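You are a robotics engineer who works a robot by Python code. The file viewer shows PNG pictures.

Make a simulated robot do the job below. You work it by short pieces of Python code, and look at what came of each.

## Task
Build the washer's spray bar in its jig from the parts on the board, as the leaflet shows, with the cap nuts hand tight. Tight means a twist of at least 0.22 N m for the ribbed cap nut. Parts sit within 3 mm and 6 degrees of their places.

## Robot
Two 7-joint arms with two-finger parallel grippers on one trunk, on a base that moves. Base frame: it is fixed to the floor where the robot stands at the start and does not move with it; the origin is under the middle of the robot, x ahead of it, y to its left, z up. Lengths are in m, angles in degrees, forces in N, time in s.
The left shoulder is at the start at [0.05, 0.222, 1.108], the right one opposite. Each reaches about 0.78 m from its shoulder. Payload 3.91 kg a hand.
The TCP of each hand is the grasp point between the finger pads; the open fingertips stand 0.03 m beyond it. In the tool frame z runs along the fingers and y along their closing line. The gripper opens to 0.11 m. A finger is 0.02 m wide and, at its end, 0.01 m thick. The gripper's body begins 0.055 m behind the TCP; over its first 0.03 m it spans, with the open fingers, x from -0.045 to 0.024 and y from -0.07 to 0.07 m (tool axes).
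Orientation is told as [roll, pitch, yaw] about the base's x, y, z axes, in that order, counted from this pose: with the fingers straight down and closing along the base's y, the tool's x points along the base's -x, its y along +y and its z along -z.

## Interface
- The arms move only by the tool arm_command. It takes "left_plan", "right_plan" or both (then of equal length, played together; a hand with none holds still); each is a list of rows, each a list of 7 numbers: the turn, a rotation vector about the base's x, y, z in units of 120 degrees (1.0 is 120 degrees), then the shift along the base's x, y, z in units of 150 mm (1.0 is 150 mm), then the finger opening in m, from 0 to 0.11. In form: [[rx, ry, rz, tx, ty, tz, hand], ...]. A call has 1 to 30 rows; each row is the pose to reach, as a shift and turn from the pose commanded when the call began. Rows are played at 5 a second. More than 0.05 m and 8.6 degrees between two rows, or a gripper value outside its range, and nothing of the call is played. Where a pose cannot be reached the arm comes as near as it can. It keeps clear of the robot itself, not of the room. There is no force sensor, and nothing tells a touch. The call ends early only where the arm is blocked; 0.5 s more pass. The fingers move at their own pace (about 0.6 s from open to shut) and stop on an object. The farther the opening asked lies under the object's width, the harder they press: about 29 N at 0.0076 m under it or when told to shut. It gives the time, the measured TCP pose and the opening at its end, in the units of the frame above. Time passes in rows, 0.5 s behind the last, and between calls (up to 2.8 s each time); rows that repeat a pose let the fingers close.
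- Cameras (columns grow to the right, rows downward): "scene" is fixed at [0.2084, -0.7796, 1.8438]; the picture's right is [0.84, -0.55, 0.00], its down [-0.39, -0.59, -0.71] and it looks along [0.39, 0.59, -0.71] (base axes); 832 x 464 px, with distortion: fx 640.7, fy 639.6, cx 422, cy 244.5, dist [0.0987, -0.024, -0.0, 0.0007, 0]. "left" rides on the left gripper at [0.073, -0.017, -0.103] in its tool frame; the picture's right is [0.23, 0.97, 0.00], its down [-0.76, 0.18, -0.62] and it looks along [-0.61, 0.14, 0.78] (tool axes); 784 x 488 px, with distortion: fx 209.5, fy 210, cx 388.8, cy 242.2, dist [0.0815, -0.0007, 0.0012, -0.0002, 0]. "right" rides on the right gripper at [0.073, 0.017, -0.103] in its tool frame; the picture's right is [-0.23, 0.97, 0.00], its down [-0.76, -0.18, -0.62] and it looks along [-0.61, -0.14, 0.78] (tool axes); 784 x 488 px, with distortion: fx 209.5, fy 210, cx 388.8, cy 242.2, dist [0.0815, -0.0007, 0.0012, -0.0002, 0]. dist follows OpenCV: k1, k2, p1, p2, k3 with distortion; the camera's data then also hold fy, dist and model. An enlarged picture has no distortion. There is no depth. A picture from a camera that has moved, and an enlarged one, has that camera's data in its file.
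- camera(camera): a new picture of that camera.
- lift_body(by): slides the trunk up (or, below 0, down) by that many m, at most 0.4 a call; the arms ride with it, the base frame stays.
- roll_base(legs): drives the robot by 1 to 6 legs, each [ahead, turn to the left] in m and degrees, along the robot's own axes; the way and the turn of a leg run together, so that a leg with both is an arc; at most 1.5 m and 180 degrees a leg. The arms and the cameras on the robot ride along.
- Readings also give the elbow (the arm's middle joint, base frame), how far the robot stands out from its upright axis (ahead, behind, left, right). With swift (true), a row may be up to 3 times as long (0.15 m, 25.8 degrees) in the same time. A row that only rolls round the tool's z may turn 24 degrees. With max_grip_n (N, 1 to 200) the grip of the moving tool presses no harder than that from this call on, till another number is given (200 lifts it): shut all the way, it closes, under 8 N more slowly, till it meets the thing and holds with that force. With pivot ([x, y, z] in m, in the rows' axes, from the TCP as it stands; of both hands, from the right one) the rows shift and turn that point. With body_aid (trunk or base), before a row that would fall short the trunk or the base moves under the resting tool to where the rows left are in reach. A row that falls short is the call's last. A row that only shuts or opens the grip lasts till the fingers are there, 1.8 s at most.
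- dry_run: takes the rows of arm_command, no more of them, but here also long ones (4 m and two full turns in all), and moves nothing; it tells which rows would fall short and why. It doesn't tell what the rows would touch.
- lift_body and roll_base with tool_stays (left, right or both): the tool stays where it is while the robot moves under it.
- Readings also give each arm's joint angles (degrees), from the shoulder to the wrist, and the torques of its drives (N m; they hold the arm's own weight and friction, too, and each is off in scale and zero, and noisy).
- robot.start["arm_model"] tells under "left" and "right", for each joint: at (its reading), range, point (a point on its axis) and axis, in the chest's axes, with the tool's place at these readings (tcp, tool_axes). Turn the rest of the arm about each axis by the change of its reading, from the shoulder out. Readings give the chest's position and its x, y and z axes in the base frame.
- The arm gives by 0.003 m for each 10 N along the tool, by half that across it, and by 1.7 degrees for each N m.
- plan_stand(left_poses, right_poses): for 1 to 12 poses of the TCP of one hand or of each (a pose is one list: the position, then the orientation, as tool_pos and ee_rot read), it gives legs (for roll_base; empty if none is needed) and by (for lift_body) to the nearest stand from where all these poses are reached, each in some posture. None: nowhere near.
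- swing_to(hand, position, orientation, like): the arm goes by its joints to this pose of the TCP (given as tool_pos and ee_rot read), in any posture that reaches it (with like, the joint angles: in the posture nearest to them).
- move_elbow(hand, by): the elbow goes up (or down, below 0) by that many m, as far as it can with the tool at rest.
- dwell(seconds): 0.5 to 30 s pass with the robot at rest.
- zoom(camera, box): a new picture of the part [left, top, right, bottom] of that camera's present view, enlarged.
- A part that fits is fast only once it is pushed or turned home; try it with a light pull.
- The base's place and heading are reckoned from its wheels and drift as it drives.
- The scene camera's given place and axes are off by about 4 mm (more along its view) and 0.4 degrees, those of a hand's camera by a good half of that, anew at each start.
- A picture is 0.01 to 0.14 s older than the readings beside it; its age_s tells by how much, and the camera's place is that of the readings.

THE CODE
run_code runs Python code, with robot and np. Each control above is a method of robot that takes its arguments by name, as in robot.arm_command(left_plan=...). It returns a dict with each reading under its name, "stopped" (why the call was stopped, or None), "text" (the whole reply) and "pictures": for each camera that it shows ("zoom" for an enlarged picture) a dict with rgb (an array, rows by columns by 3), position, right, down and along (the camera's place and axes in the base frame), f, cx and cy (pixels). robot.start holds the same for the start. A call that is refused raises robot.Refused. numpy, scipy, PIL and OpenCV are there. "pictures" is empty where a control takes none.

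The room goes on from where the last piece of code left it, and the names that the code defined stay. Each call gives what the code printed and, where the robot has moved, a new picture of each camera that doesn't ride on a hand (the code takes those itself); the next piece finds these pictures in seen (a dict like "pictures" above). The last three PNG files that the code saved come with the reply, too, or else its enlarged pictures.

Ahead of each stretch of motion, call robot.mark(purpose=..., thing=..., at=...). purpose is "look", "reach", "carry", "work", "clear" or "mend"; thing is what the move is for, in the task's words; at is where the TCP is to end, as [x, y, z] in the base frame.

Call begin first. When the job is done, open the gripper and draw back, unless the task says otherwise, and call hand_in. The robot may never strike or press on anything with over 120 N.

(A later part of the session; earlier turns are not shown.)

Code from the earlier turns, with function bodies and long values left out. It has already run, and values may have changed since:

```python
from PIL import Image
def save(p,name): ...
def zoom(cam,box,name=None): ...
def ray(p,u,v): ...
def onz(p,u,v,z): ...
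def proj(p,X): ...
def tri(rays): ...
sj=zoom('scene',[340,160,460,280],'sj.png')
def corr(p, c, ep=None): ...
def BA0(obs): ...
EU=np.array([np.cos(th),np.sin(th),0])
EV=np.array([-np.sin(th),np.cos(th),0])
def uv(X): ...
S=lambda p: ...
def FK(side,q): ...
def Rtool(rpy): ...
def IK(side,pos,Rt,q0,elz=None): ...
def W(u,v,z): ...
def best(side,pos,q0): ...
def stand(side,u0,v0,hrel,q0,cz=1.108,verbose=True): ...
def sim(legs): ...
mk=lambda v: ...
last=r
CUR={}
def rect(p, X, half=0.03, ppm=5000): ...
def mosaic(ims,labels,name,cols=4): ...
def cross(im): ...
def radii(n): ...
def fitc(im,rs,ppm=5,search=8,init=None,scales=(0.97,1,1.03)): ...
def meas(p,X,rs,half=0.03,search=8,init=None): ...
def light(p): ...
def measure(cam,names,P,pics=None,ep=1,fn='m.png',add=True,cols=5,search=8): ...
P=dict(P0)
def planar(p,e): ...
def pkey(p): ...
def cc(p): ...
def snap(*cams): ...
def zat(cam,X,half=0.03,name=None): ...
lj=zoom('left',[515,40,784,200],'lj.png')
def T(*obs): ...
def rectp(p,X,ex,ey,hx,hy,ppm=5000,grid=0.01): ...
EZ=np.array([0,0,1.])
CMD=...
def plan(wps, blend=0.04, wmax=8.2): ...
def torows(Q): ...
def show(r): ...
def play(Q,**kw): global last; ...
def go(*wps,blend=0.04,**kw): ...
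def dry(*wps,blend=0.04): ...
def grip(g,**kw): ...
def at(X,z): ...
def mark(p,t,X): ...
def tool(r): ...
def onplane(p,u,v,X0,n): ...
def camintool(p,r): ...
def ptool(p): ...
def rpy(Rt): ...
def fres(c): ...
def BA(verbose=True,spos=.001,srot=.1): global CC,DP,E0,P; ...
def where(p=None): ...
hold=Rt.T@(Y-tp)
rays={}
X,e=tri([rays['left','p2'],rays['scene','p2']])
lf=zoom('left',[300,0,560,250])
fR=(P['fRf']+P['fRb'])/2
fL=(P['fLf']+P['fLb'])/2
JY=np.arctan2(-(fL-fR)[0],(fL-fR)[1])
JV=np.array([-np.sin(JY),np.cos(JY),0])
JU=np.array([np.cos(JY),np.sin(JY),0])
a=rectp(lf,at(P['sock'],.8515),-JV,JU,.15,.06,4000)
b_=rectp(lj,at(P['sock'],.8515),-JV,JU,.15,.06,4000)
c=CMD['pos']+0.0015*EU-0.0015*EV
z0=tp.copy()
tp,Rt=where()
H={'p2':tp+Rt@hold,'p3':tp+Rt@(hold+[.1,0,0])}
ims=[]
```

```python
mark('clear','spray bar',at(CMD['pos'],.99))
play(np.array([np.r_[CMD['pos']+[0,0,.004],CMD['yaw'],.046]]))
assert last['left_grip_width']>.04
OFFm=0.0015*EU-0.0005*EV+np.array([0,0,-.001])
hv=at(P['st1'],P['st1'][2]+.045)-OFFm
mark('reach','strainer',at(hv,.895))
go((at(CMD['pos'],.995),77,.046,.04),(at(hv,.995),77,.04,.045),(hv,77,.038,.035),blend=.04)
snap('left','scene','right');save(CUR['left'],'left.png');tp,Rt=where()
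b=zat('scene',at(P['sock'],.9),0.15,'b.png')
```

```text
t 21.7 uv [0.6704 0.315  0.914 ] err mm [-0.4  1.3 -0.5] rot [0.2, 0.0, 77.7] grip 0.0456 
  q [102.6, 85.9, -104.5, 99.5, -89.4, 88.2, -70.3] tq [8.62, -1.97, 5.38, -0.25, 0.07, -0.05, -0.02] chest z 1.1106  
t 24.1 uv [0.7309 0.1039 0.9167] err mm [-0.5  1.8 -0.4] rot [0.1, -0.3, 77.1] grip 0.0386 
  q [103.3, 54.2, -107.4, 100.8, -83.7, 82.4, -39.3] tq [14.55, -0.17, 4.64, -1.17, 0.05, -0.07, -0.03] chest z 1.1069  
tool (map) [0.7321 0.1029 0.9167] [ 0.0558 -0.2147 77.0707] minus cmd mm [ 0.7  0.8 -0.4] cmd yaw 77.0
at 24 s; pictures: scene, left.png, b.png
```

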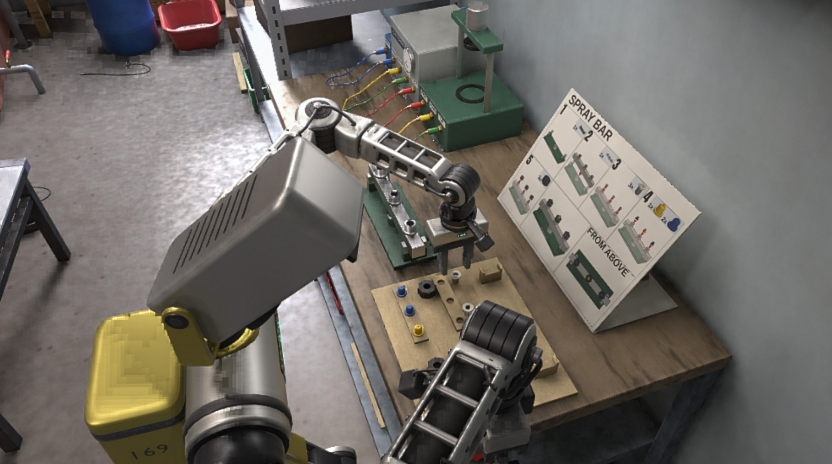

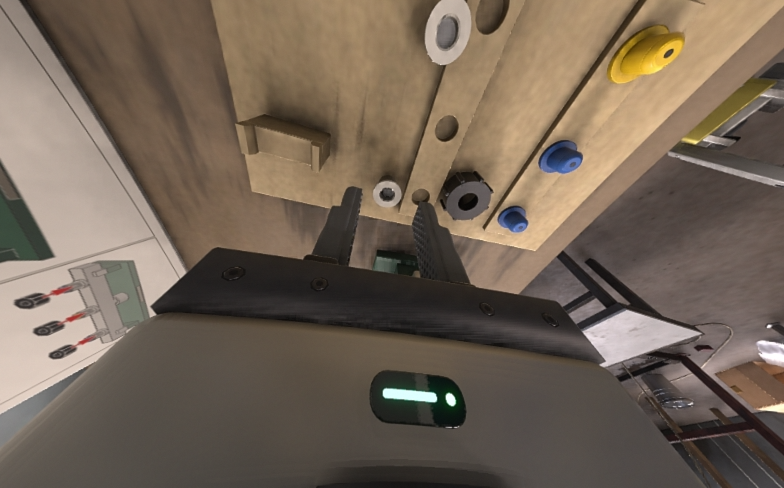

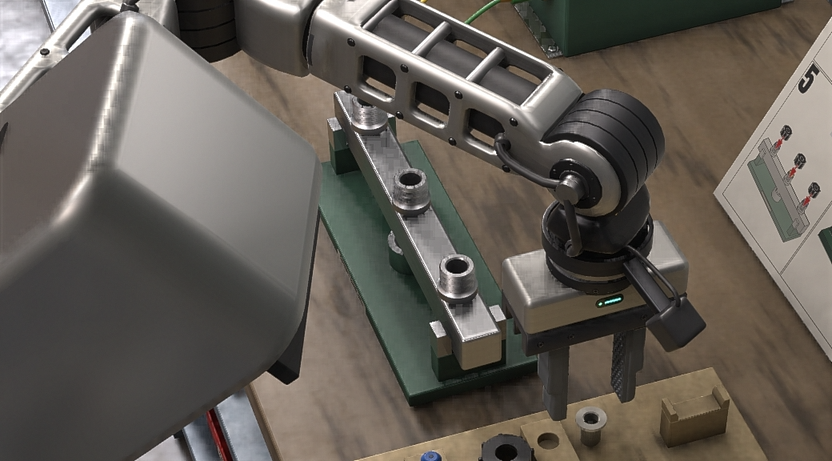

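```python
o=measure('left',['st1','st2','nC','bl1','bl2','yel'],P,fn='m1.png',cols=6,search=3)
P['P2']=W(.672,.3152,.9333);P['P3']=P['P2']-.1*JV;P['P1']=P['P2']+.1*JV
o=measure('scene',['P2','P3'],P,fn='m2.png',search=3)
BA(['st1','st2','nC','bl1','bl2','yel']);tp,Rt=where();print('st1 in tool',Rt.T@(P['st1']-tp)*1000)
# side views of strainer, nozzle and nut on upright planes facing each camera
def side(p,X,hx=.025,hy=.025,ppm=8000,grid=.005):
    d=np.array(X)-cc(p)['position'];d[2]=0;d/=np.linalg.norm(d);ex=np.cross(d,EZ)
    return rectp(p,X,ex,EZ,hx,hy,ppm,grid)
ims=[side(zat('scene',P['st1'],.02),P['st1']-[0,0,.01]),side(zat('scene',P['yel'],.02),P['yel']-[0,0,.01]),side(zat('scene',P['nC'],.02),P['nC']-[0,0,.01]),side(zat('scene',P['P3'],.02),P['P3']-[0,0,.01])]
Image.fromarray(np.hstack(ims)).save('a.png')
```

```text
st1 uv [0.7335 0.1015 0.8711] d mm [ 0.5 -0.1] scale 0.994
st2 uv [0.7249 0.0135 0.8712] d mm [ 0.7 -0.1] scale 0.998
nC uv [0.6688 0.0942 0.8671] d mm [ 0.6 -0.1] scale 1.003
bl1 uv [0.618  0.1044 0.8714] d mm [ 0.3 -0.1] scale 1.088
bl2 uv [0.6185 0.052  0.8718] d mm [ 0.7 -0.1] scale 1.093
yel uv [ 0.6186 -0.      0.8719] d mm [0.8 0. ] scale 1.061
P2 uv [0.6715 0.3151 0.9333] d mm [-0.5 -0.1] scale 0.985
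P3 uv [0.6742 0.2151 0.9333] d mm [-0.7 -0.1] scale 0.988
left [-0.09  0.9   0.82] [0.07  0.133 0.109] sd [0.32 0.31 0.34] [0.11 0.11 0.09] finger res mm 0.18
scene 0 n 17 rms 0.16 max 0.44 bc_fl 
left 0 n 14 rms 0.71 max 1.47 bc_fl (array([ 0.2, -0. ,  0.2]), array([-0.03,  0.03,  0.02]))
right 0 n 10 rms 0.42 max 0.73 bl1 (array([-0.1, -0.1,  0.2]), array([ 0.01, -0.02, -0.02]))
left 1 n 7 rms 0.03 max 0.05 yel (array([-0.4,  0.1, -0.3]), array([-0.04,  0.01, -0.03]))
left 1 n 3 rms 0.05 max 0.08 nA (array([-0.1,  0.1, -0.2]), array([ 0.02, -0.02,  0.03]))
left 1 n 6 rms 0.03 max 0.07 st2 (array([0.3, 0.2, 0. ]), array([0.01, 0.01, 0.02]))
st1 uv [0.7331 0.1016 0.8711] sd [0.6 0.8 1.1]
st2 uv [0.7244 0.0136 0.8712] sd [0.6 0.6 1. ]
nC uv [0.6683 0.0943 0.8671] sd [0.6 0.8 1.1]
yel uv [ 0.6179 -0.      0.8718] sd [0.7 0.7 1. ]
bl1 uv [0.6178 0.1043 0.8717] sd [0.7 0.9 1. ]
bl2 uv [0.6179 0.0521 0.8718] sd [0.7 0.7 1. ]
tool (map) [0.7318 0.1029 0.9168] [ 0.0677 -0.1997 77.0628] minus cmd mm [ 0.3  0.8 -0.4] cmd yaw 77.0
st1 in tool [ 1.527  -1.3473 45.6528]
at 24 s; pictures: m1.png, m2.png, a.png
```

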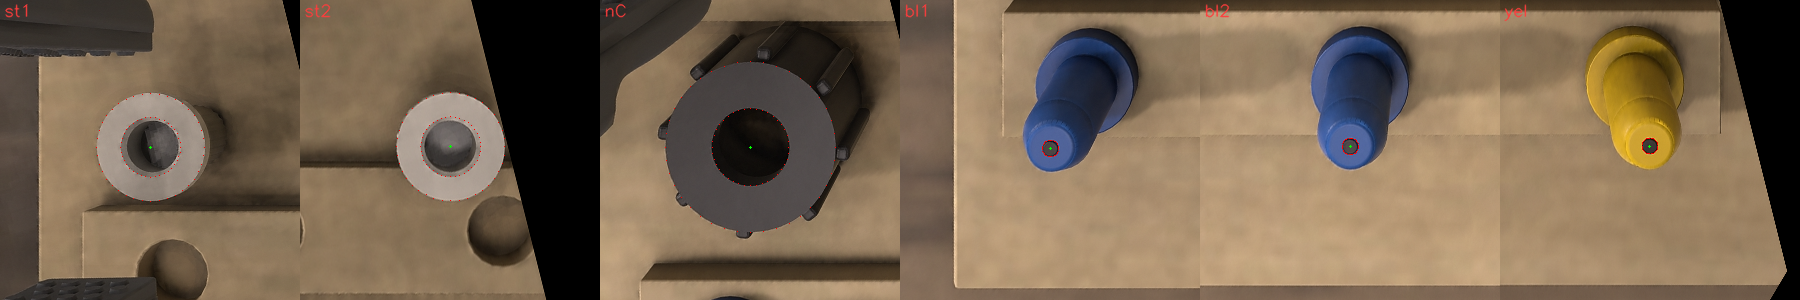

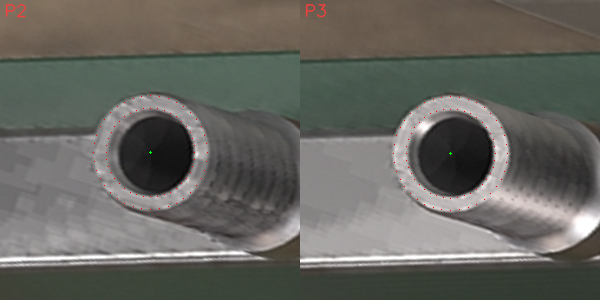

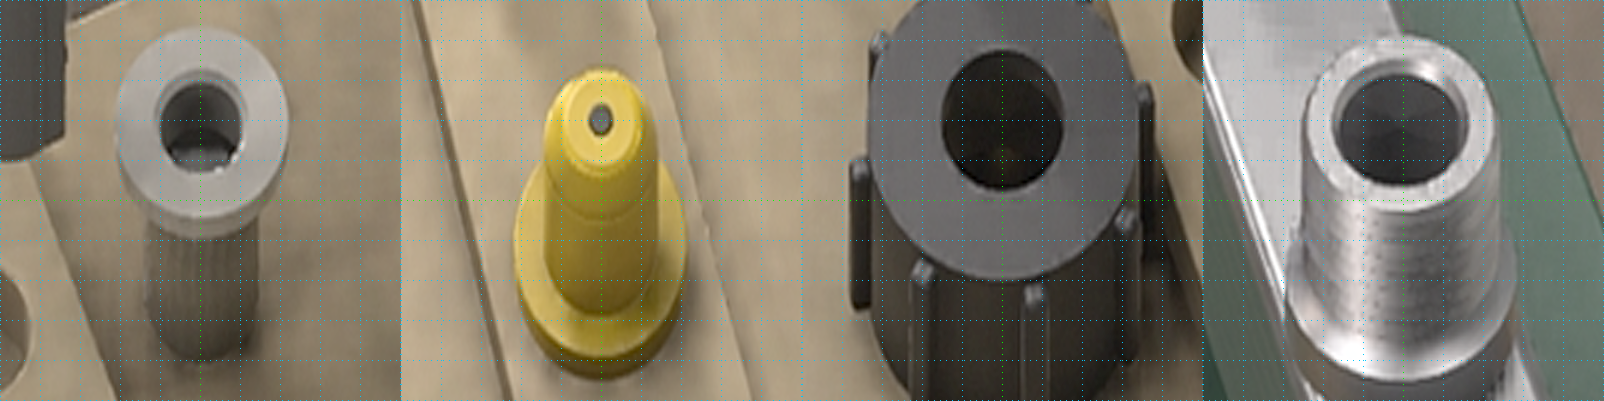

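```python
def look(X,rs,half=.02,search=3):
    snap('left');tp,Rt=ptool(CUR['left']);z=zat('left',X,half);Y,px,s,im=meas(z,X,rs,search=search)
    d=Rt.T@(Y-tp)*1000
    print('tool',uv(tp),np.round(rpy(Rt),2),'-cmd',np.round(uv(tp-CMD['pos'])*1000,1),'| seen',uv(Y),'in tool',np.round(d,2),'scale %.3f'%s)
    return Y,tp,Rt,im,z,px
Y=P['st1']+0.0003*EU
c=CMD['pos']+(at(Y,P['st1'][2]+.0245)-tp)
go((c,77,.032,.015))
Y,tp,Rt,im,z,px=look(P['st1'],radii('st'));Image.fromarray(im).save('m.png')
```

```text
t 25.6 uv [0.7332 0.1033 0.8961] err mm [0.1 2.5 0.1] rot [0.1, -0.3, 77.1] grip 0.0316 
  q [100.8, 53.6, -108.1, 100.1, -85.4, 80.0, -39.4] tq [14.88, -0.74, 5.05, -1.64, 0.11, 0.05, -0.02] chest z 1.1069  
tool [0.7338 0.1019 0.8966] [ 0.11 -0.17 77.02] -cmd [0.7 1.1 0.7] | seen [0.7328 0.1018 0.8711] in tool [ 0.16  0.9  25.53] scale 1.002
at 26 s; pictures: scene, m.png
```

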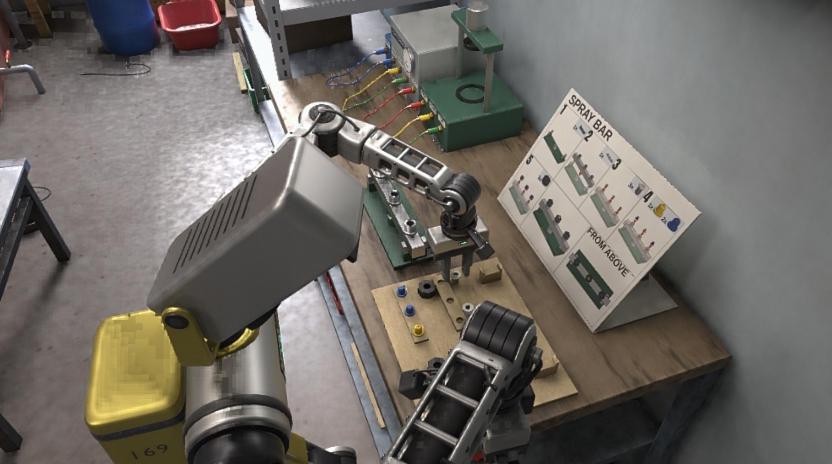

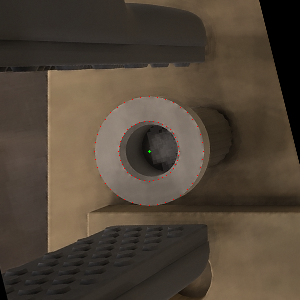

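```python
c=CMD['pos']-0.0006*EU-[0,0,.0015]
play(np.array([np.r_[c,77,.028],np.r_[c,77,.012]]),max_grip_n=14)
Y,tp,Rt,im,z,px=look(P['st1'],radii('st'));Image.fromarray(im).save('m.png');save(z,'a.png')
```

```text
t 26.5 uv [0.7319 0.1014 0.8947] err mm [-0.6  0.6  0.2] rot [0.1, -0.3, 77.1] grip 0.0208 
  q [100.6, 53.5, -108.1, 100.2, -85.5, 79.8, -39.1] tq [15.84, -0.87, 4.65, -1.09, 0.05, -0.02, 0.04] chest z 1.1069  
tool [0.7336 0.1011 0.8941] [ 0.06 -0.23 77.14] -cmd [ 1.2  0.3 -0.4] | seen [0.7335 0.1014 0.8711] in tool [-0.19  0.11 22.99] scale 0.990
at 27 s; pictures: scene, m.png, a.png
```

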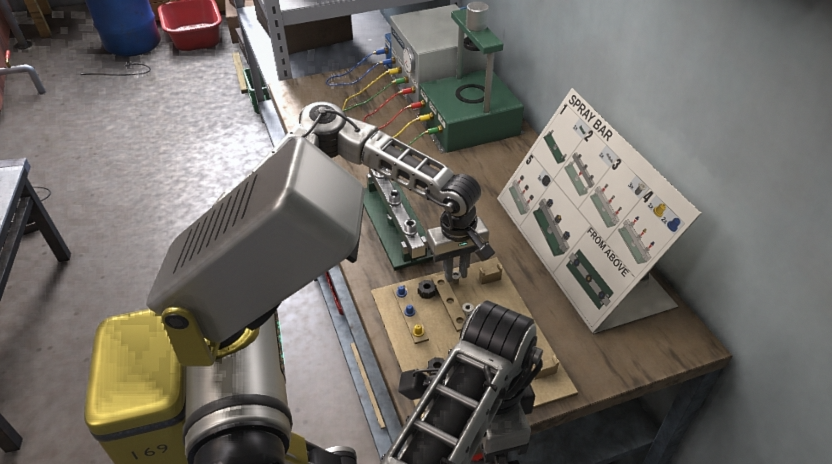

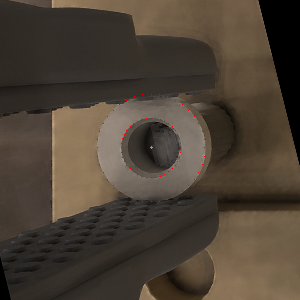

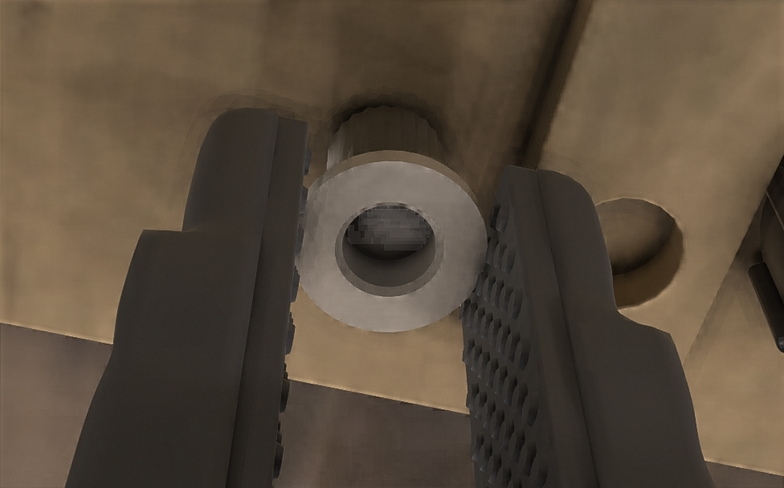

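```python
hold=Rt.T@(Y-tp)
OFFm=0.001*EU+0.0004*EV+np.array([0,0,-.0005])
hv=at(P['P1'],.995)-OFFm
mark('carry','strainer',at(hv,.964))
w=[(at(CMD['pos'],1.008),77,.012,.04),(at(hv,1.008),77,.012,.045),(hv,77,.012,.03)]
dry(*w,blend=.05);go(*w,blend=.05)
snap('left','scene');tp,Rt=where()
Yh,tp,Rt,im1,z,px=look(tp+Rt@hold,radii('st'));save(z,'a.png')
Yp,tp,Rt,im2,z,px=look(P['P1'],radii('P'))
zs=zat('scene',P['P1']+[0,0,.015],.03,'b.png');Ys,pxs,s,im3=meas(zs,P['P1'],radii('P'),search=3);print('scene P1',uv(Ys))
mosaic([im1,im2,im3],['held','port','scene'],'m.png',3)
```

```text
12 rows every row is in reach
t 29.5 uv [0.6693 0.4171 0.9923] err mm [ 1.2  2.3 -3.2] rot [0.0, 0.0, 77.0] grip 0.0208 
  q [113.8, 86.1, -101.1, 79.4, -90.9, 102.7, -91.3] tq [9.54, -6.24, 4.86, -0.37, 0.17, 0.05, 0.07] chest z 1.1072  
tool (map) [0.6697 0.4154 0.9927] [-0.0302 -0.0252 77.2542] minus cmd mm [ 1.6  0.6 -2.8] cmd yaw 77.0
tool [0.6697 0.4154 0.9927] [-0.03 -0.03 77.25] -cmd [ 1.6  0.6 -2.8] | seen [0.6695 0.4156 0.9697] in tool [-0.2   0.16 22.99] scale 0.987
tool [0.6697 0.4154 0.9927] [-0.03 -0.03 77.25] -cmd [ 1.6  0.6 -2.8] | seen [0.6688 0.4148 0.9333] in tool [ 0.59  0.89 59.42] scale 0.992
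scene P1 [0.669  0.4151 0.9333]
at 29 s; pictures: scene, a.png, b.png, m.png
```

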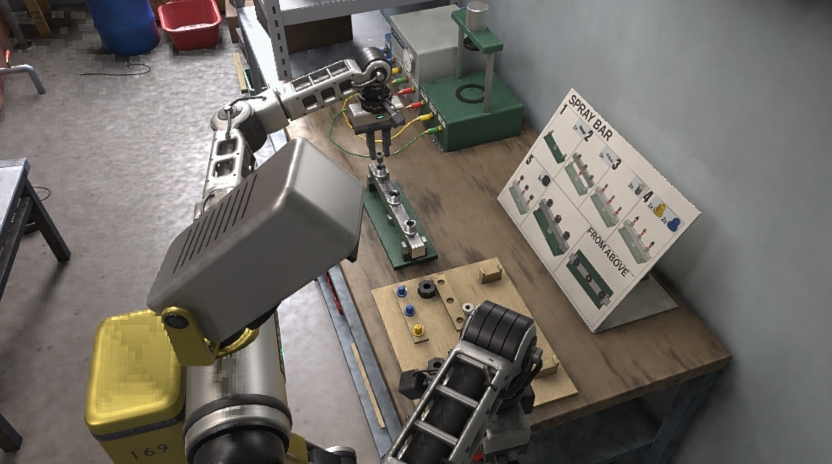

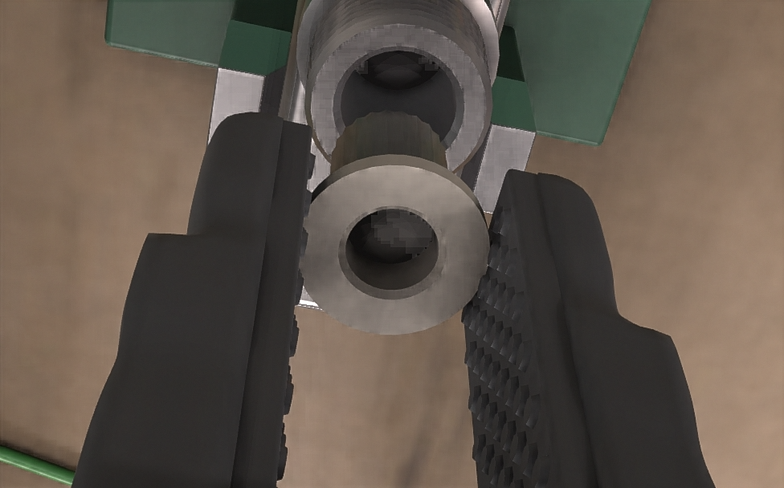

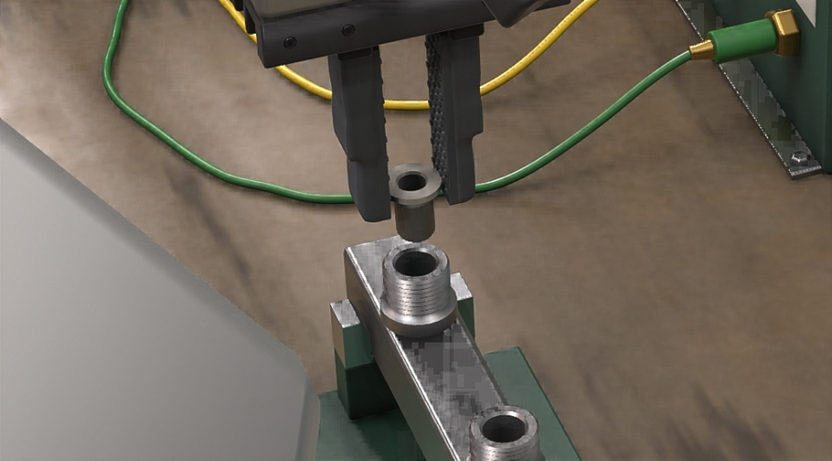

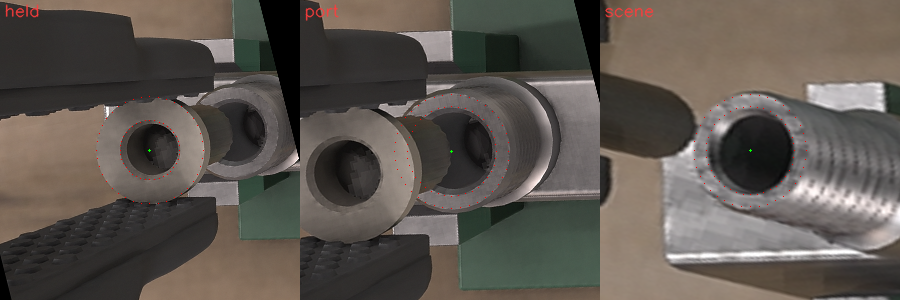

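```python
P['P1']=Yp.copy()
d=Yp-Yh;d[2]=0;c=CMD['pos']+d;dz=tp[2]-(.9333+.031)
go((c-[0,0,.008],77,.012,.01),(c-[0,0,dz],77,.012,.007),blend=.004)
Yh,tp,Rt,im1,z,px=look(at(Yp,.9333+.008),radii('st'));save(z,'a.png')
Y2,tp,Rt,im1,z,px=look(tp+Rt@hold,radii('st'))
snap('scene');zs=zat('scene',P['P1']+[0,0,.01],.03,'b.png')
```

```text
t 30.8 uv [0.6678 0.4165 0.9673] err mm [0.4 2.5 0.2] rot [0.0, 0.0, 76.9] grip 0.0208 
  q [111.0, 87.4, -102.4, 81.1, -90.5, 98.6, -90.8] tq [8.3, -3.95, 4.92, -0.21, 0.21, -0.01, 0.04] chest z 1.1072  
tool [0.6675 0.4142 0.9679] [-0.02  0.   77.09] -cmd [0.1 0.2 0.8] | seen [0.6668 0.4164 0.9413] in tool [-2.24  0.64 26.59] scale 1.023
tool [0.6675 0.4142 0.9679] [-0.02  0.   77.09] -cmd [0.1 0.2 0.8] | seen [0.6673 0.4143 0.9449] in tool [-0.19  0.2  22.99] scale 0.996
at 31 s; pictures: scene, a.png, b.png
```

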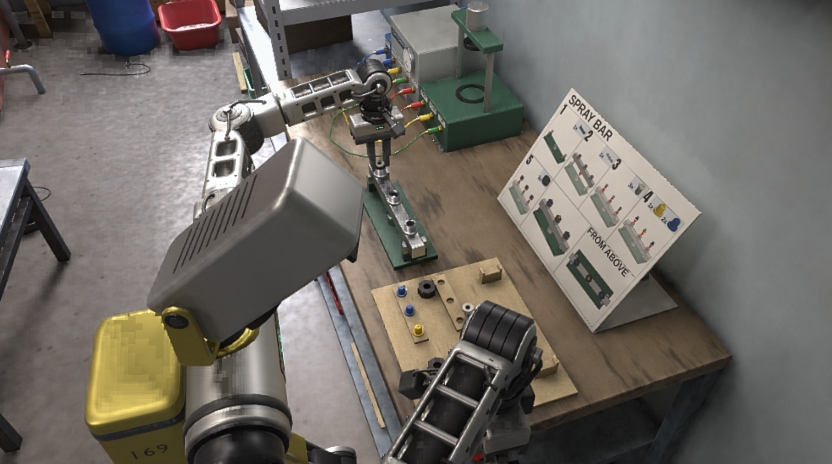

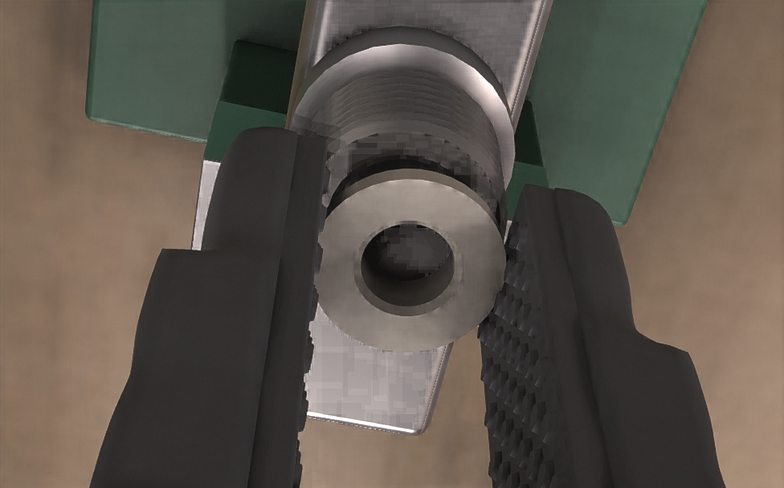

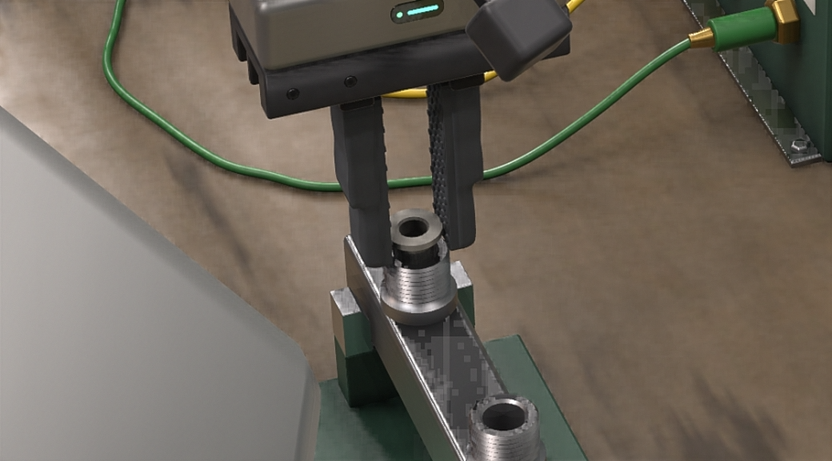

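```python
c=CMD['pos']+0.001*EU+0.0003*EV-[0,0,.0035]
play(np.array([np.r_[c,77,.012],np.r_[c,77,.012],np.r_[c,77,.034]]))
Yh,tp,Rt,im1,z,px=look(at(P['P1'],.9358),radii('st'));save(z,'a.png')
snap('scene');zs=zat('scene',P['P1']+[0,0,.01],.03,'b.png')
```

```text
t 31.7 uv [0.6669 0.4158 0.9636] err mm [-1.5  1.5  0. ] rot [0.0, 0.0, 76.9] grip 0.0337 
  q [110.5, 87.5, -102.6, 81.2, -90.4, 98.0, -90.8] tq [8.42, -4.78, 4.68, -0.33, 0.16, 0.01, 0.02] chest z 1.1072  
tool [0.6679 0.415  0.9635] [-0.04  0.05 77.15] -cmd [-0.5  0.7 -0. ] | seen [0.6683 0.4154 0.9358] in tool [-0.4  -0.31 27.73] scale 0.989
at 32 s; pictures: scene, a.png, b.png
```

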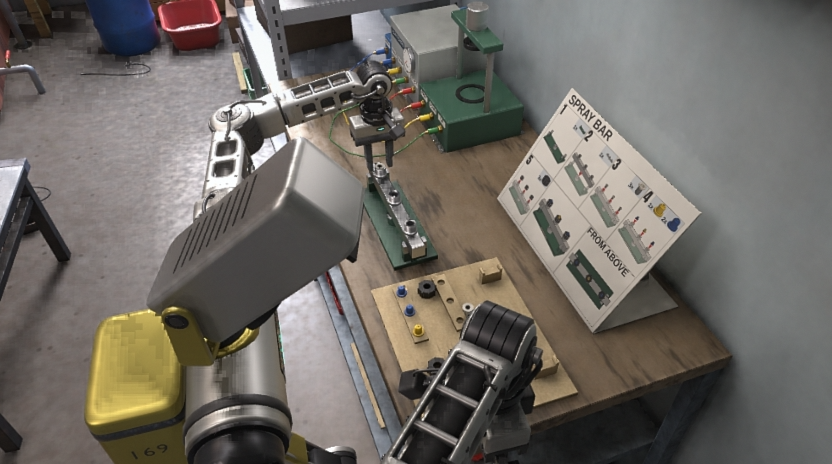

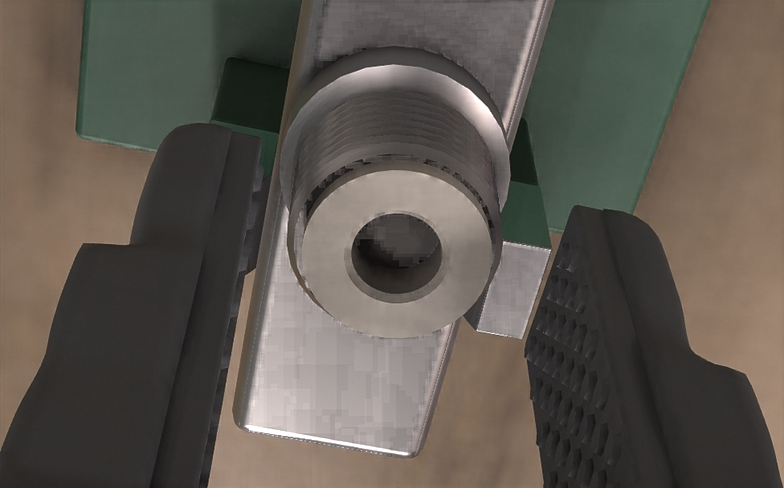

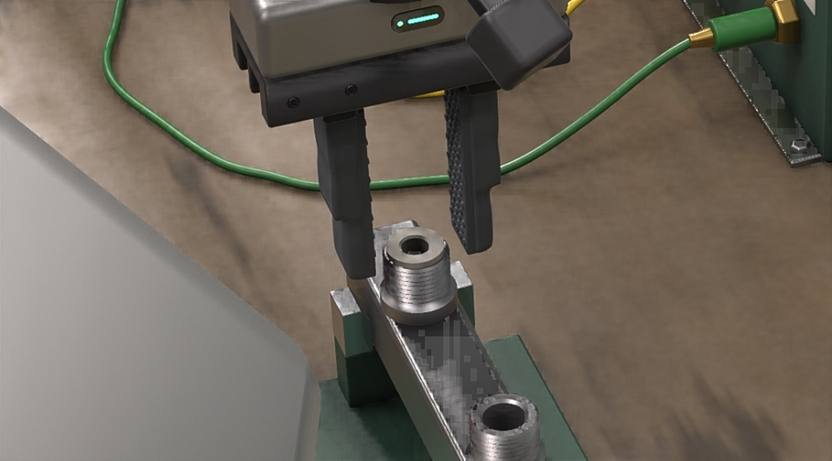

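```python
S1=Yh.copy()
OFFm=0.0009*EU+0.0005*EV+np.array([0,0,0.])
def reach(n,thing,ztool,yaw,gopen,zup=.995,y0=None):
    g=at(P[n],P[n][2]+ztool)-OFFm
    mark('reach',thing,g)
    y0=CMD['yaw'] if y0 is None else y0
    w=[(at(CMD['pos'],max(zup,CMD['pos'][2]+.02)),y0,CMD['g'],.04),(at(g,zup),yaw,gopen+.002,.045),(g+[0,0,.022],yaw,gopen,.035),(g,yaw,gopen,.012)]
    go(*w,blend=.05)
reach('st2','strainer',.0238,77,.034)
Y,tp,Rt,im,z,px=look(P['st2'],radii('st'));save(z,'a.png')
```

```text
t 35.0 uv [0.7232 0.0136 0.8921] err mm [-0.3  0.6 -2.9] rot [0.2, 0.0, 76.7] grip 0.0337 
  q [99.4, 41.2, -107.3, 100.4, -84.7, 77.9, -27.2] tq [16.67, -0.08, 5.15, -1.44, 0.04, -0.08, 0.01] chest z 1.1099  
tool [0.7233 0.0142 0.8932] [ 0.19  0.19 76.8 ] -cmd [-0.2  1.2 -1.8] | seen [0.7229 0.0148 0.8712] in tool [-0.69  0.37 21.99] scale 0.999
at 35 s; pictures: scene, a.png
```

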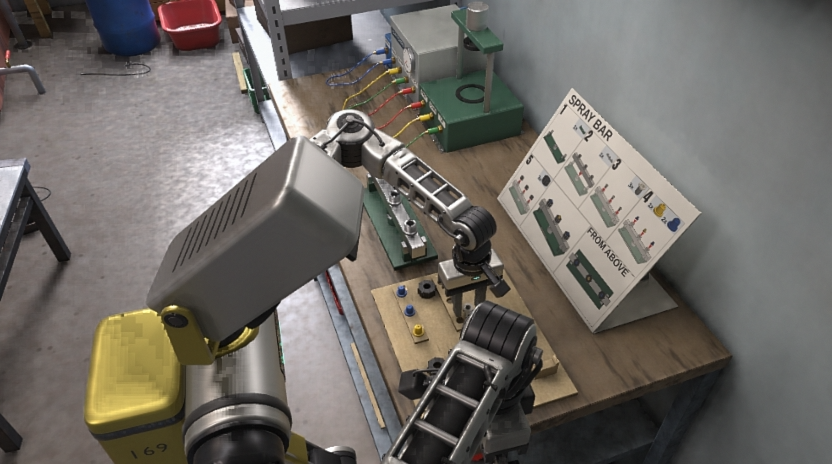

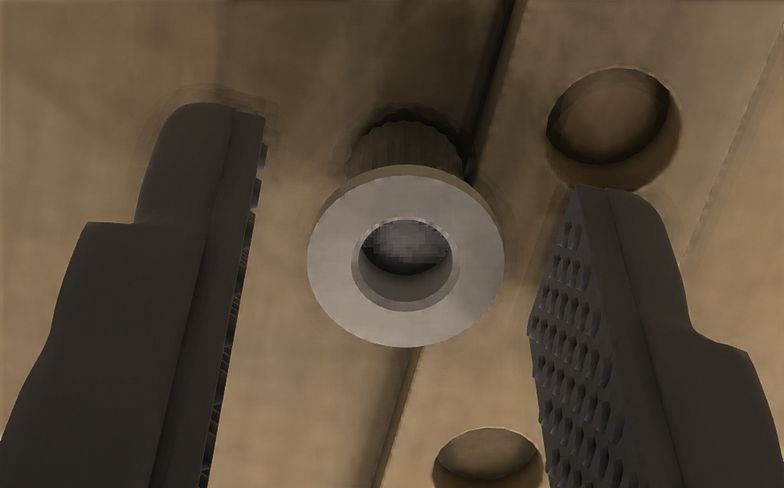

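```python
grip(.012)
Y,tp,Rt,im,z,px=look(P['st2'],radii('st'));hold=Rt.T@(Y-tp)
assert .019<last['left_grip_width']<.023
def carry(n,thing,zh,zend,yaw,zup=1.008,y0=None):
    hv=at(P[n],zh)-OFFm-Rtool([0,0,yaw])@np.array([hold[0],hold[1],0]);y0=CMD['yaw'] if y0 is None else y0
    mark('carry',thing,at(hv,zend));g=CMD['g']
    go((at(CMD['pos'],zup),y0,g,.04),(at(hv,zup),yaw,g,.045),(hv,yaw,g,.025),blend=.05)
carry('P2','strainer',.992,.964,77)
def look2(n,rs_held,rs_t,Xt=None):
    snap('left','scene');tp,Rt=ptool(CUR['left'])
    Yh,tp,Rt,im1,z,px=look(tp+Rt@hold,rs_held);save(z,'a.png')
    Xt=P[n] if Xt is None else Xt
    Yp,tp,Rt,im2,z,px=look(Xt,rs_t)
    zs=zat('scene',Xt+[0,0,.015],.03,'b.png');Ys,pxs,s,im3=meas(zs,Xt,rs_t,search=3);print('scene target',uv(Ys))
    Ysh,pxs,s,im4=meas(zs,Yh,rs_held,search=3);print('scene held',uv(Ysh))
    mosaic([im1,im2,im3,im4],['held','target','scene t','scene h'],'m.png',4)
    print('target-held: hand cam',np.round(uv(Yp-Yh)*1000,1),'scene',np.round(uv(Ys-Ysh)*1000,1))
    return Yh,Yp,Ysh,Ys,tp
Yh,Yp,Ysh,Ys,tp=look2('P2',radii('st'),radii('P'))
```

```text
t 36.0 uv [0.7233 0.0136 0.8921] err mm [-0.2  0.5 -2.9] rot [0.2, 0.0, 76.7] grip 0.0208 
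  q [99.3, 41.2, -107.3, 100.4, -84.8, 77.9, -27.2] tq [17.15, -0.1, 4.85, -1.21, 0.14, -0.02, 0.03] chest z 1.1099  
tool [0.7234 0.0142 0.8932] [ 0.17  0.2  76.78] -cmd [-0.2  1.2 -1.8] | seen [0.723  0.0149 0.8712] in tool [-0.78  0.36 21.97] scale 1.004
t 38.9 uv [0.6706 0.3164 0.9901] err mm [-0.8  2.4 -1.9] rot [0.2, 0.0, 76.7] grip 0.0208 
  q [113.2, 84.3, -101.6, 97.4, -86.1, 101.3, -71.5] tq [9.89, -3.82, 4.83, -0.31, 0.12, -0.06, -0.08] chest z 1.1098  
tool [0.6722 0.3134 0.99  ] [ 0.18  0.15 76.79] -cmd [ 0.8 -0.6 -2. ] | seen [0.6718 0.3141 0.968 ] in tool [-0.82  0.33 21.97] scale 1.004
tool [0.6722 0.3134 0.99  ] [ 0.18  0.15 76.79] -cmd [ 0.8 -0.6 -2. ] | seen [0.6715 0.3143 0.9333] in tool [-1.12  0.52 56.66] scale 0.967
scene target [0.6717 0.315  0.9333]
scene held [0.6732 0.317  0.968 ]
target-held: hand cam [ -0.3   0.2 -34.7] scene [ -1.5  -1.9 -34.7]
at 39 s; pictures: scene, a.png, b.png, m.png
```

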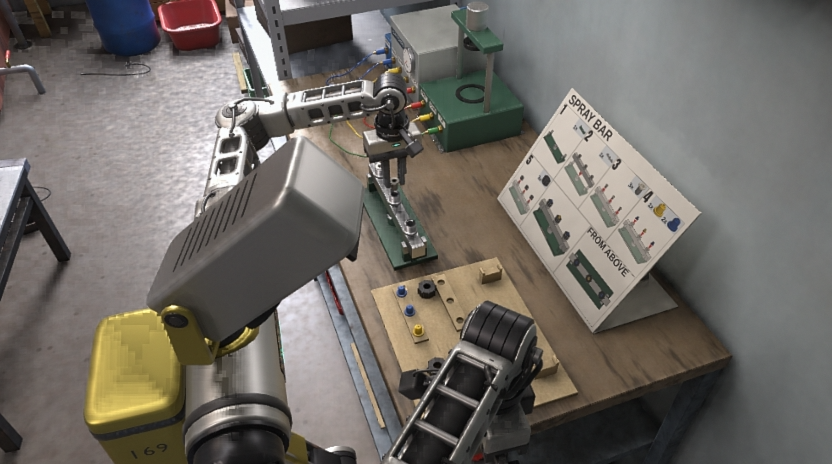

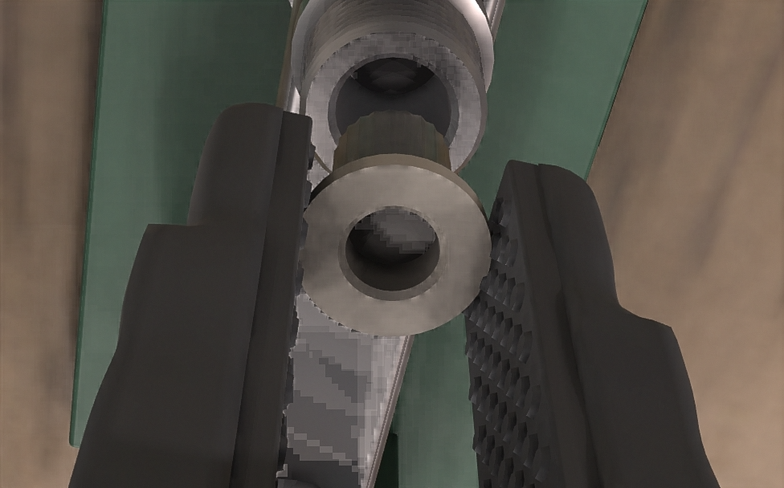

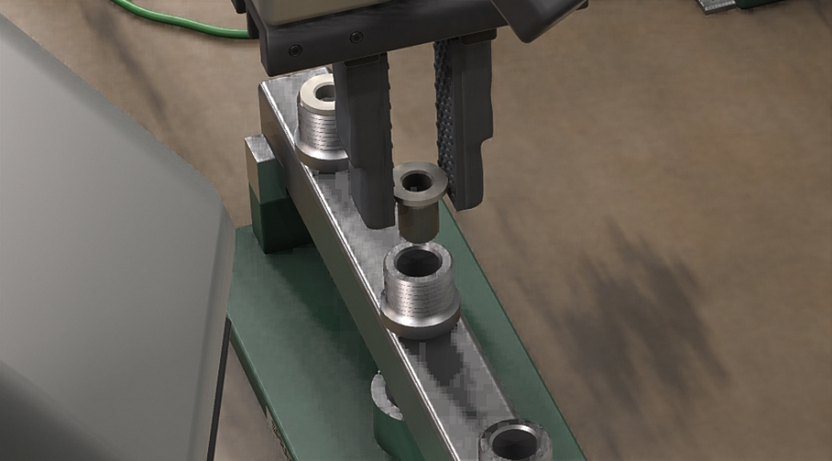

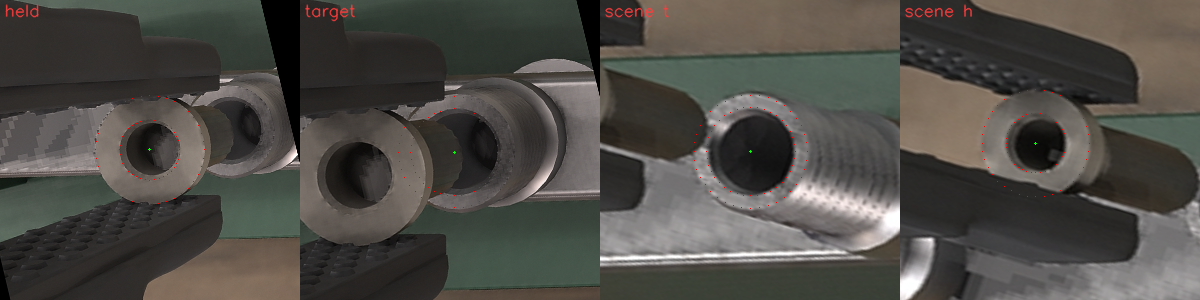

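```python
def fuse(Yh,Yp,Ysh,Ys):
    a=Yp-cc(CUR['left'])['position'];a=a/-a[2]     # target moves by a*D if the hand is D higher
    b=Ysh-cc(CUR['scene'])['position'];b=b/-b[2]   # held moves by -b*D
    h=(Yp-Yh)[:2];s=(Ys-Ysh)[:2];k=(b-a)[:2];D=k@(h-s)/(k@k)
    d1=h+a[:2]*D;d2=s+b[:2]*D;d=np.r_[(d1+d2)/2,0]
    print('D %.1f mm'%(D*1000),'hand',np.round(uv(np.r_[d1,0])[:2]*1000,1),'scene',np.round(uv(np.r_[d2,0])[:2]*1000,1))
    return d,D
d,D=fuse(Yh,Yp,Ysh,Ys)
c=CMD['pos']+d;dz=tp[2]+D-(.9333+.031);print(dz)
go((c-[0,0,.008],77,.012,.01),(c-[0,0,dz],77,.012,.007),blend=.004)
Y2,tp,Rt,im1,z,px=look(at(P['P2'],.9423),radii('st'));save(z,'a.png')
snap('scene');zs=zat('scene',P['P2']+[0,0,.01],.03,'b.png')
```

```text
D 2.9 mm hand [-0.6  1.5] scene [-0.6  1.5]
0.028530101866210966
t 40.4 uv [0.6701 0.3168 0.9641] err mm [-0.7  1.4  0.6] rot [0.1, 0.0, 76.7] grip 0.0208 
  q [110.1, 85.5, -103.0, 98.6, -87.2, 96.8, -71.6] tq [8.42, -3.77, 4.58, -0.85, 0.21, -0.04, -0.06] chest z 1.1098  
tool [0.6714 0.3141 0.9624] [ 0.11  0.23 76.71] -cmd [ 0.5 -1.3 -1. ] | seen [0.6713 0.3138 0.9423] in tool [ 0.27  0.1  20.14] scale 0.987
at 40 s; pictures: scene, a.png, b.png
```

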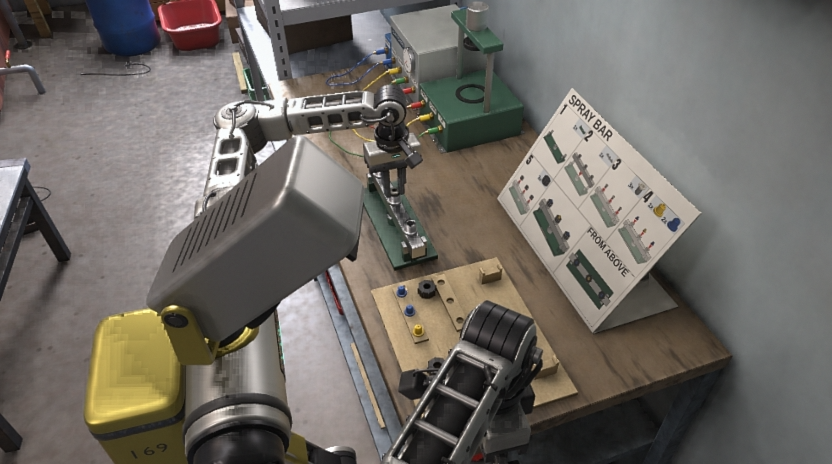

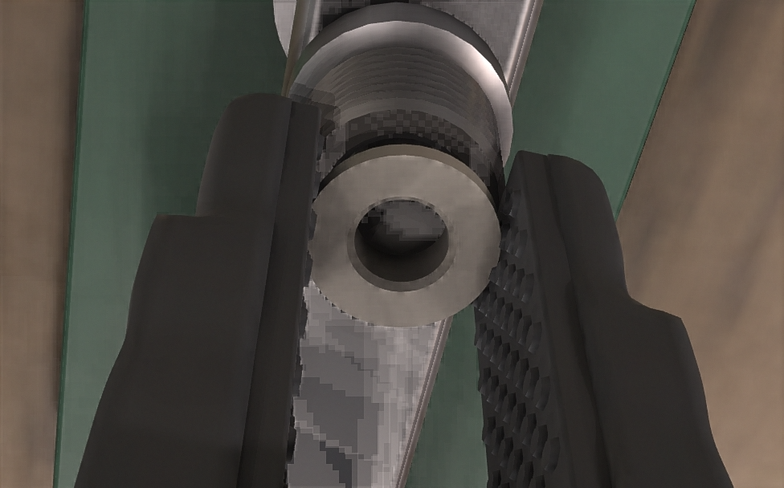

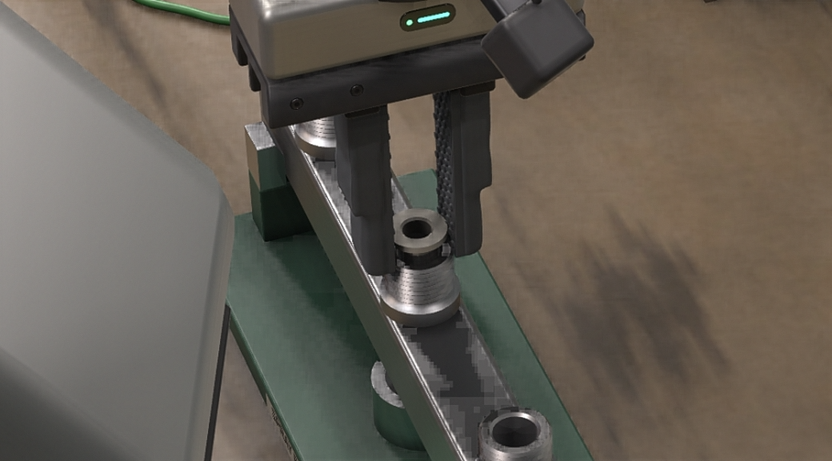

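```python
grip(.034)
Y,tp,Rt,im1,z,px=look(at(P['P2'],.9358),radii('st'));save(z,'b.png')
OFFm=0.0009*EU+0.0003*EV+np.array([0,0,0.0003])
reach('st3','strainer',.0238,77,.034)
Y,tp,Rt,im,z,px=look(P['st3'],radii('st'));save(z,'a.png');print('map',uv(P['st3']))
snap('scene');zs=zat('scene',P['P2']+.04*EV,.06,'c.png')
```

```text
t 40.9 uv [0.6701 0.316  0.9642] err mm [-0.8  0.6  0.7] rot [0.1, 0.0, 76.7] grip 0.0346 
  q [110.1, 85.7, -102.9, 98.8, -87.3, 96.9, -71.6] tq [9.53, -3.57, 4.96, -1.21, 0.12, 0.03, 0.04] chest z 1.1098  
tool [0.6716 0.315  0.9637] [ 0.03  0.13 76.78] -cmd [ 0.7 -0.4  0.3] | seen [0.6727 0.315  0.9358] in tool [-0.12 -1.15 27.95] scale 0.995
t 44.4 uv [ 0.6244 -0.1383  0.8932] err mm [ 0.7  2.5 -1.5] rot [0.0, -0.3, 76.8] grip 0.0339 
  q [102.2, 16.7, -107.5, 107.3, -82.6, 73.7, 3.1] tq [16.0, 0.89, 4.8, -2.1, 0.08, -0.08, -0.06] chest z 1.1094  
tool [ 0.6255 -0.1397  0.8929] [-0.02 -0.2  76.95] -cmd [ 1.8  1.1 -1.7] | seen [ 0.6246 -0.1399  0.8712] in tool [ 0.29  0.89 21.78] scale 0.992
map [ 0.6246 -0.1405  0.8712]
at 44 s; pictures: scene, b.png, a.png, c.png
```

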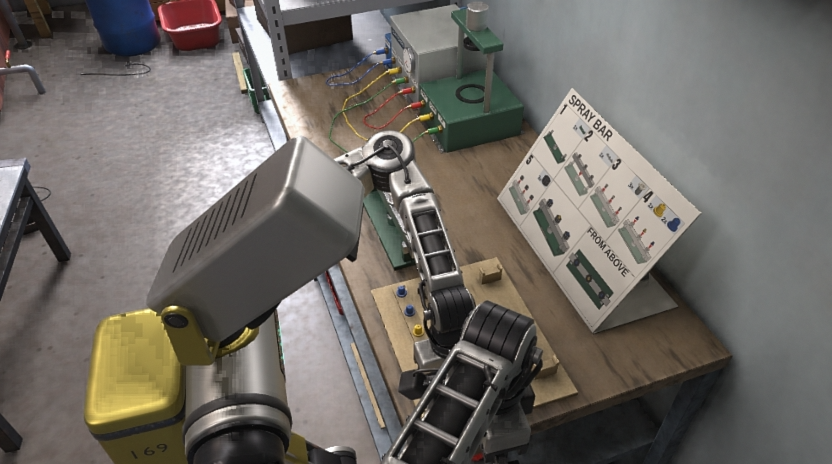

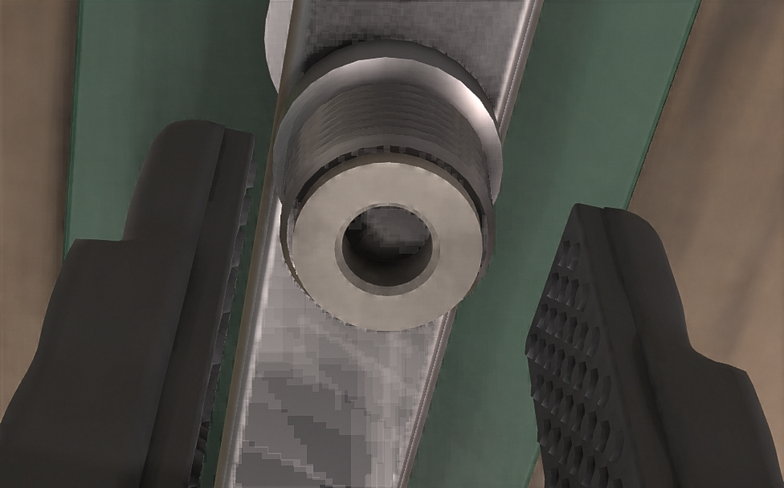

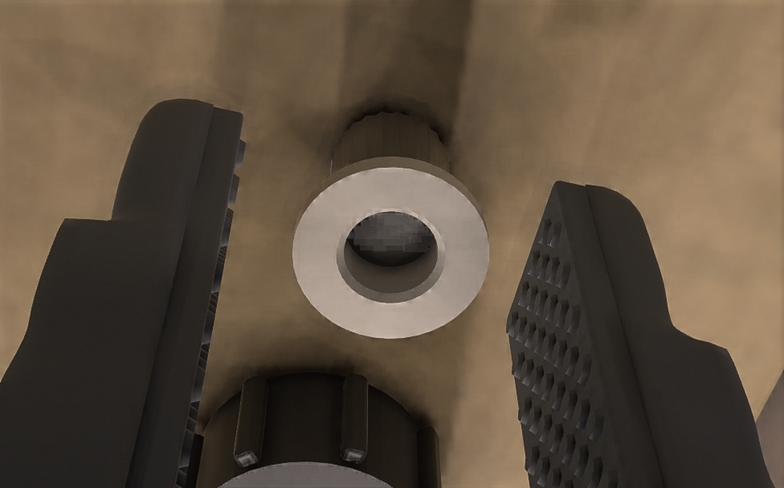

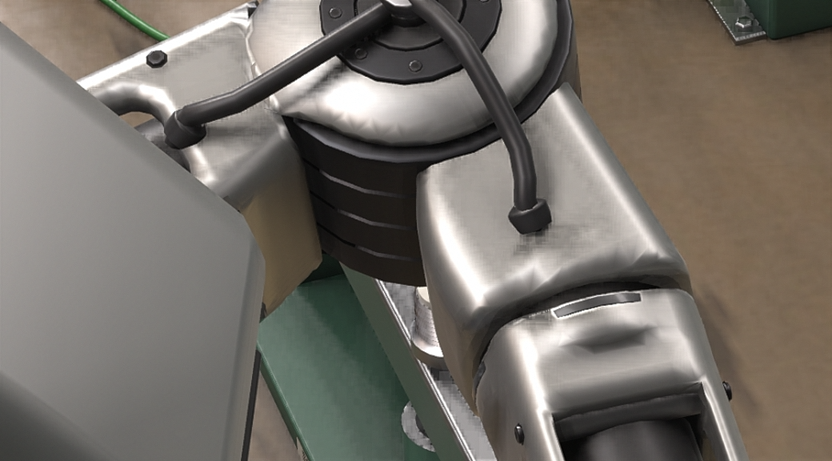

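```python
c=CMD['pos']-0.0008*EU
play(np.array([np.r_[c,77,.029],np.r_[c,77,.012]]))
Y,tp,Rt,im,z,px=look(P['st3'],radii('st'));hold=Rt.T@(Y-tp)
assert .019<last['left_grip_width']<.023
carry('P3','strainer',.992,.964,77)
Yh,Yp,Ysh,Ys,tp=look2('P3',radii('st'),radii('P'));d,D=fuse(Yh,Yp,Ysh,Ys)
```

```text
t 45.6 uv [ 0.623  -0.1386  0.8937] err mm [ 0.2  2.2 -1. ] rot [0.0, -0.3, 76.8] grip 0.0207 
  q [102.2, 16.6, -107.4, 107.5, -82.6, 73.7, 3.4] tq [16.27, 1.02, 4.47, -1.42, 0.1, 0.0, 0.0] chest z 1.1094  
tool [ 0.6256 -0.1414  0.8932] [-0.03 -0.33 76.94] -cmd [ 2.7 -0.6 -1.4] | seen [ 0.6254 -0.1408  0.8712] in tool [-0.51  0.2  22.06] scale 0.990
t 48.7 uv [0.6722 0.2165 0.9954] err mm [-2.   2.1  3.7] rot [0.0, -0.3, 76.8] grip 0.0207 
  q [114.4, 76.4, -102.9, 108.6, -81.4, 98.7, -52.5] tq [10.5, -3.45, 4.58, -1.24, 0.15, -0.04, 0.03] chest z 1.1062  
tool [0.6723 0.2154 0.9935] [-0.06 -0.14 76.84] -cmd [-1.9  1.   1.8] | seen [0.6722 0.2159 0.9714] in tool [-0.46  0.14 22.06] scale 0.993
tool [0.6723 0.2154 0.9935] [-0.06 -0.14 76.84] -cmd [-1.9  1.   1.8] | seen [0.6742 0.2142 0.9333] in tool [ 1.39 -1.75 60.16] scale 0.984
scene target [0.6745 0.2152 0.9333]
scene held [0.6732 0.2177 0.9714]
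target-held: hand cam [  2.   -1.7 -38.1] scene [  1.2  -2.5 -38.1]
D 1.4 mm hand [ 1.8 -1.1] scene [ 1.7 -1.1]
at 49 s; pictures: scene, a.png, b.png, m.png
```

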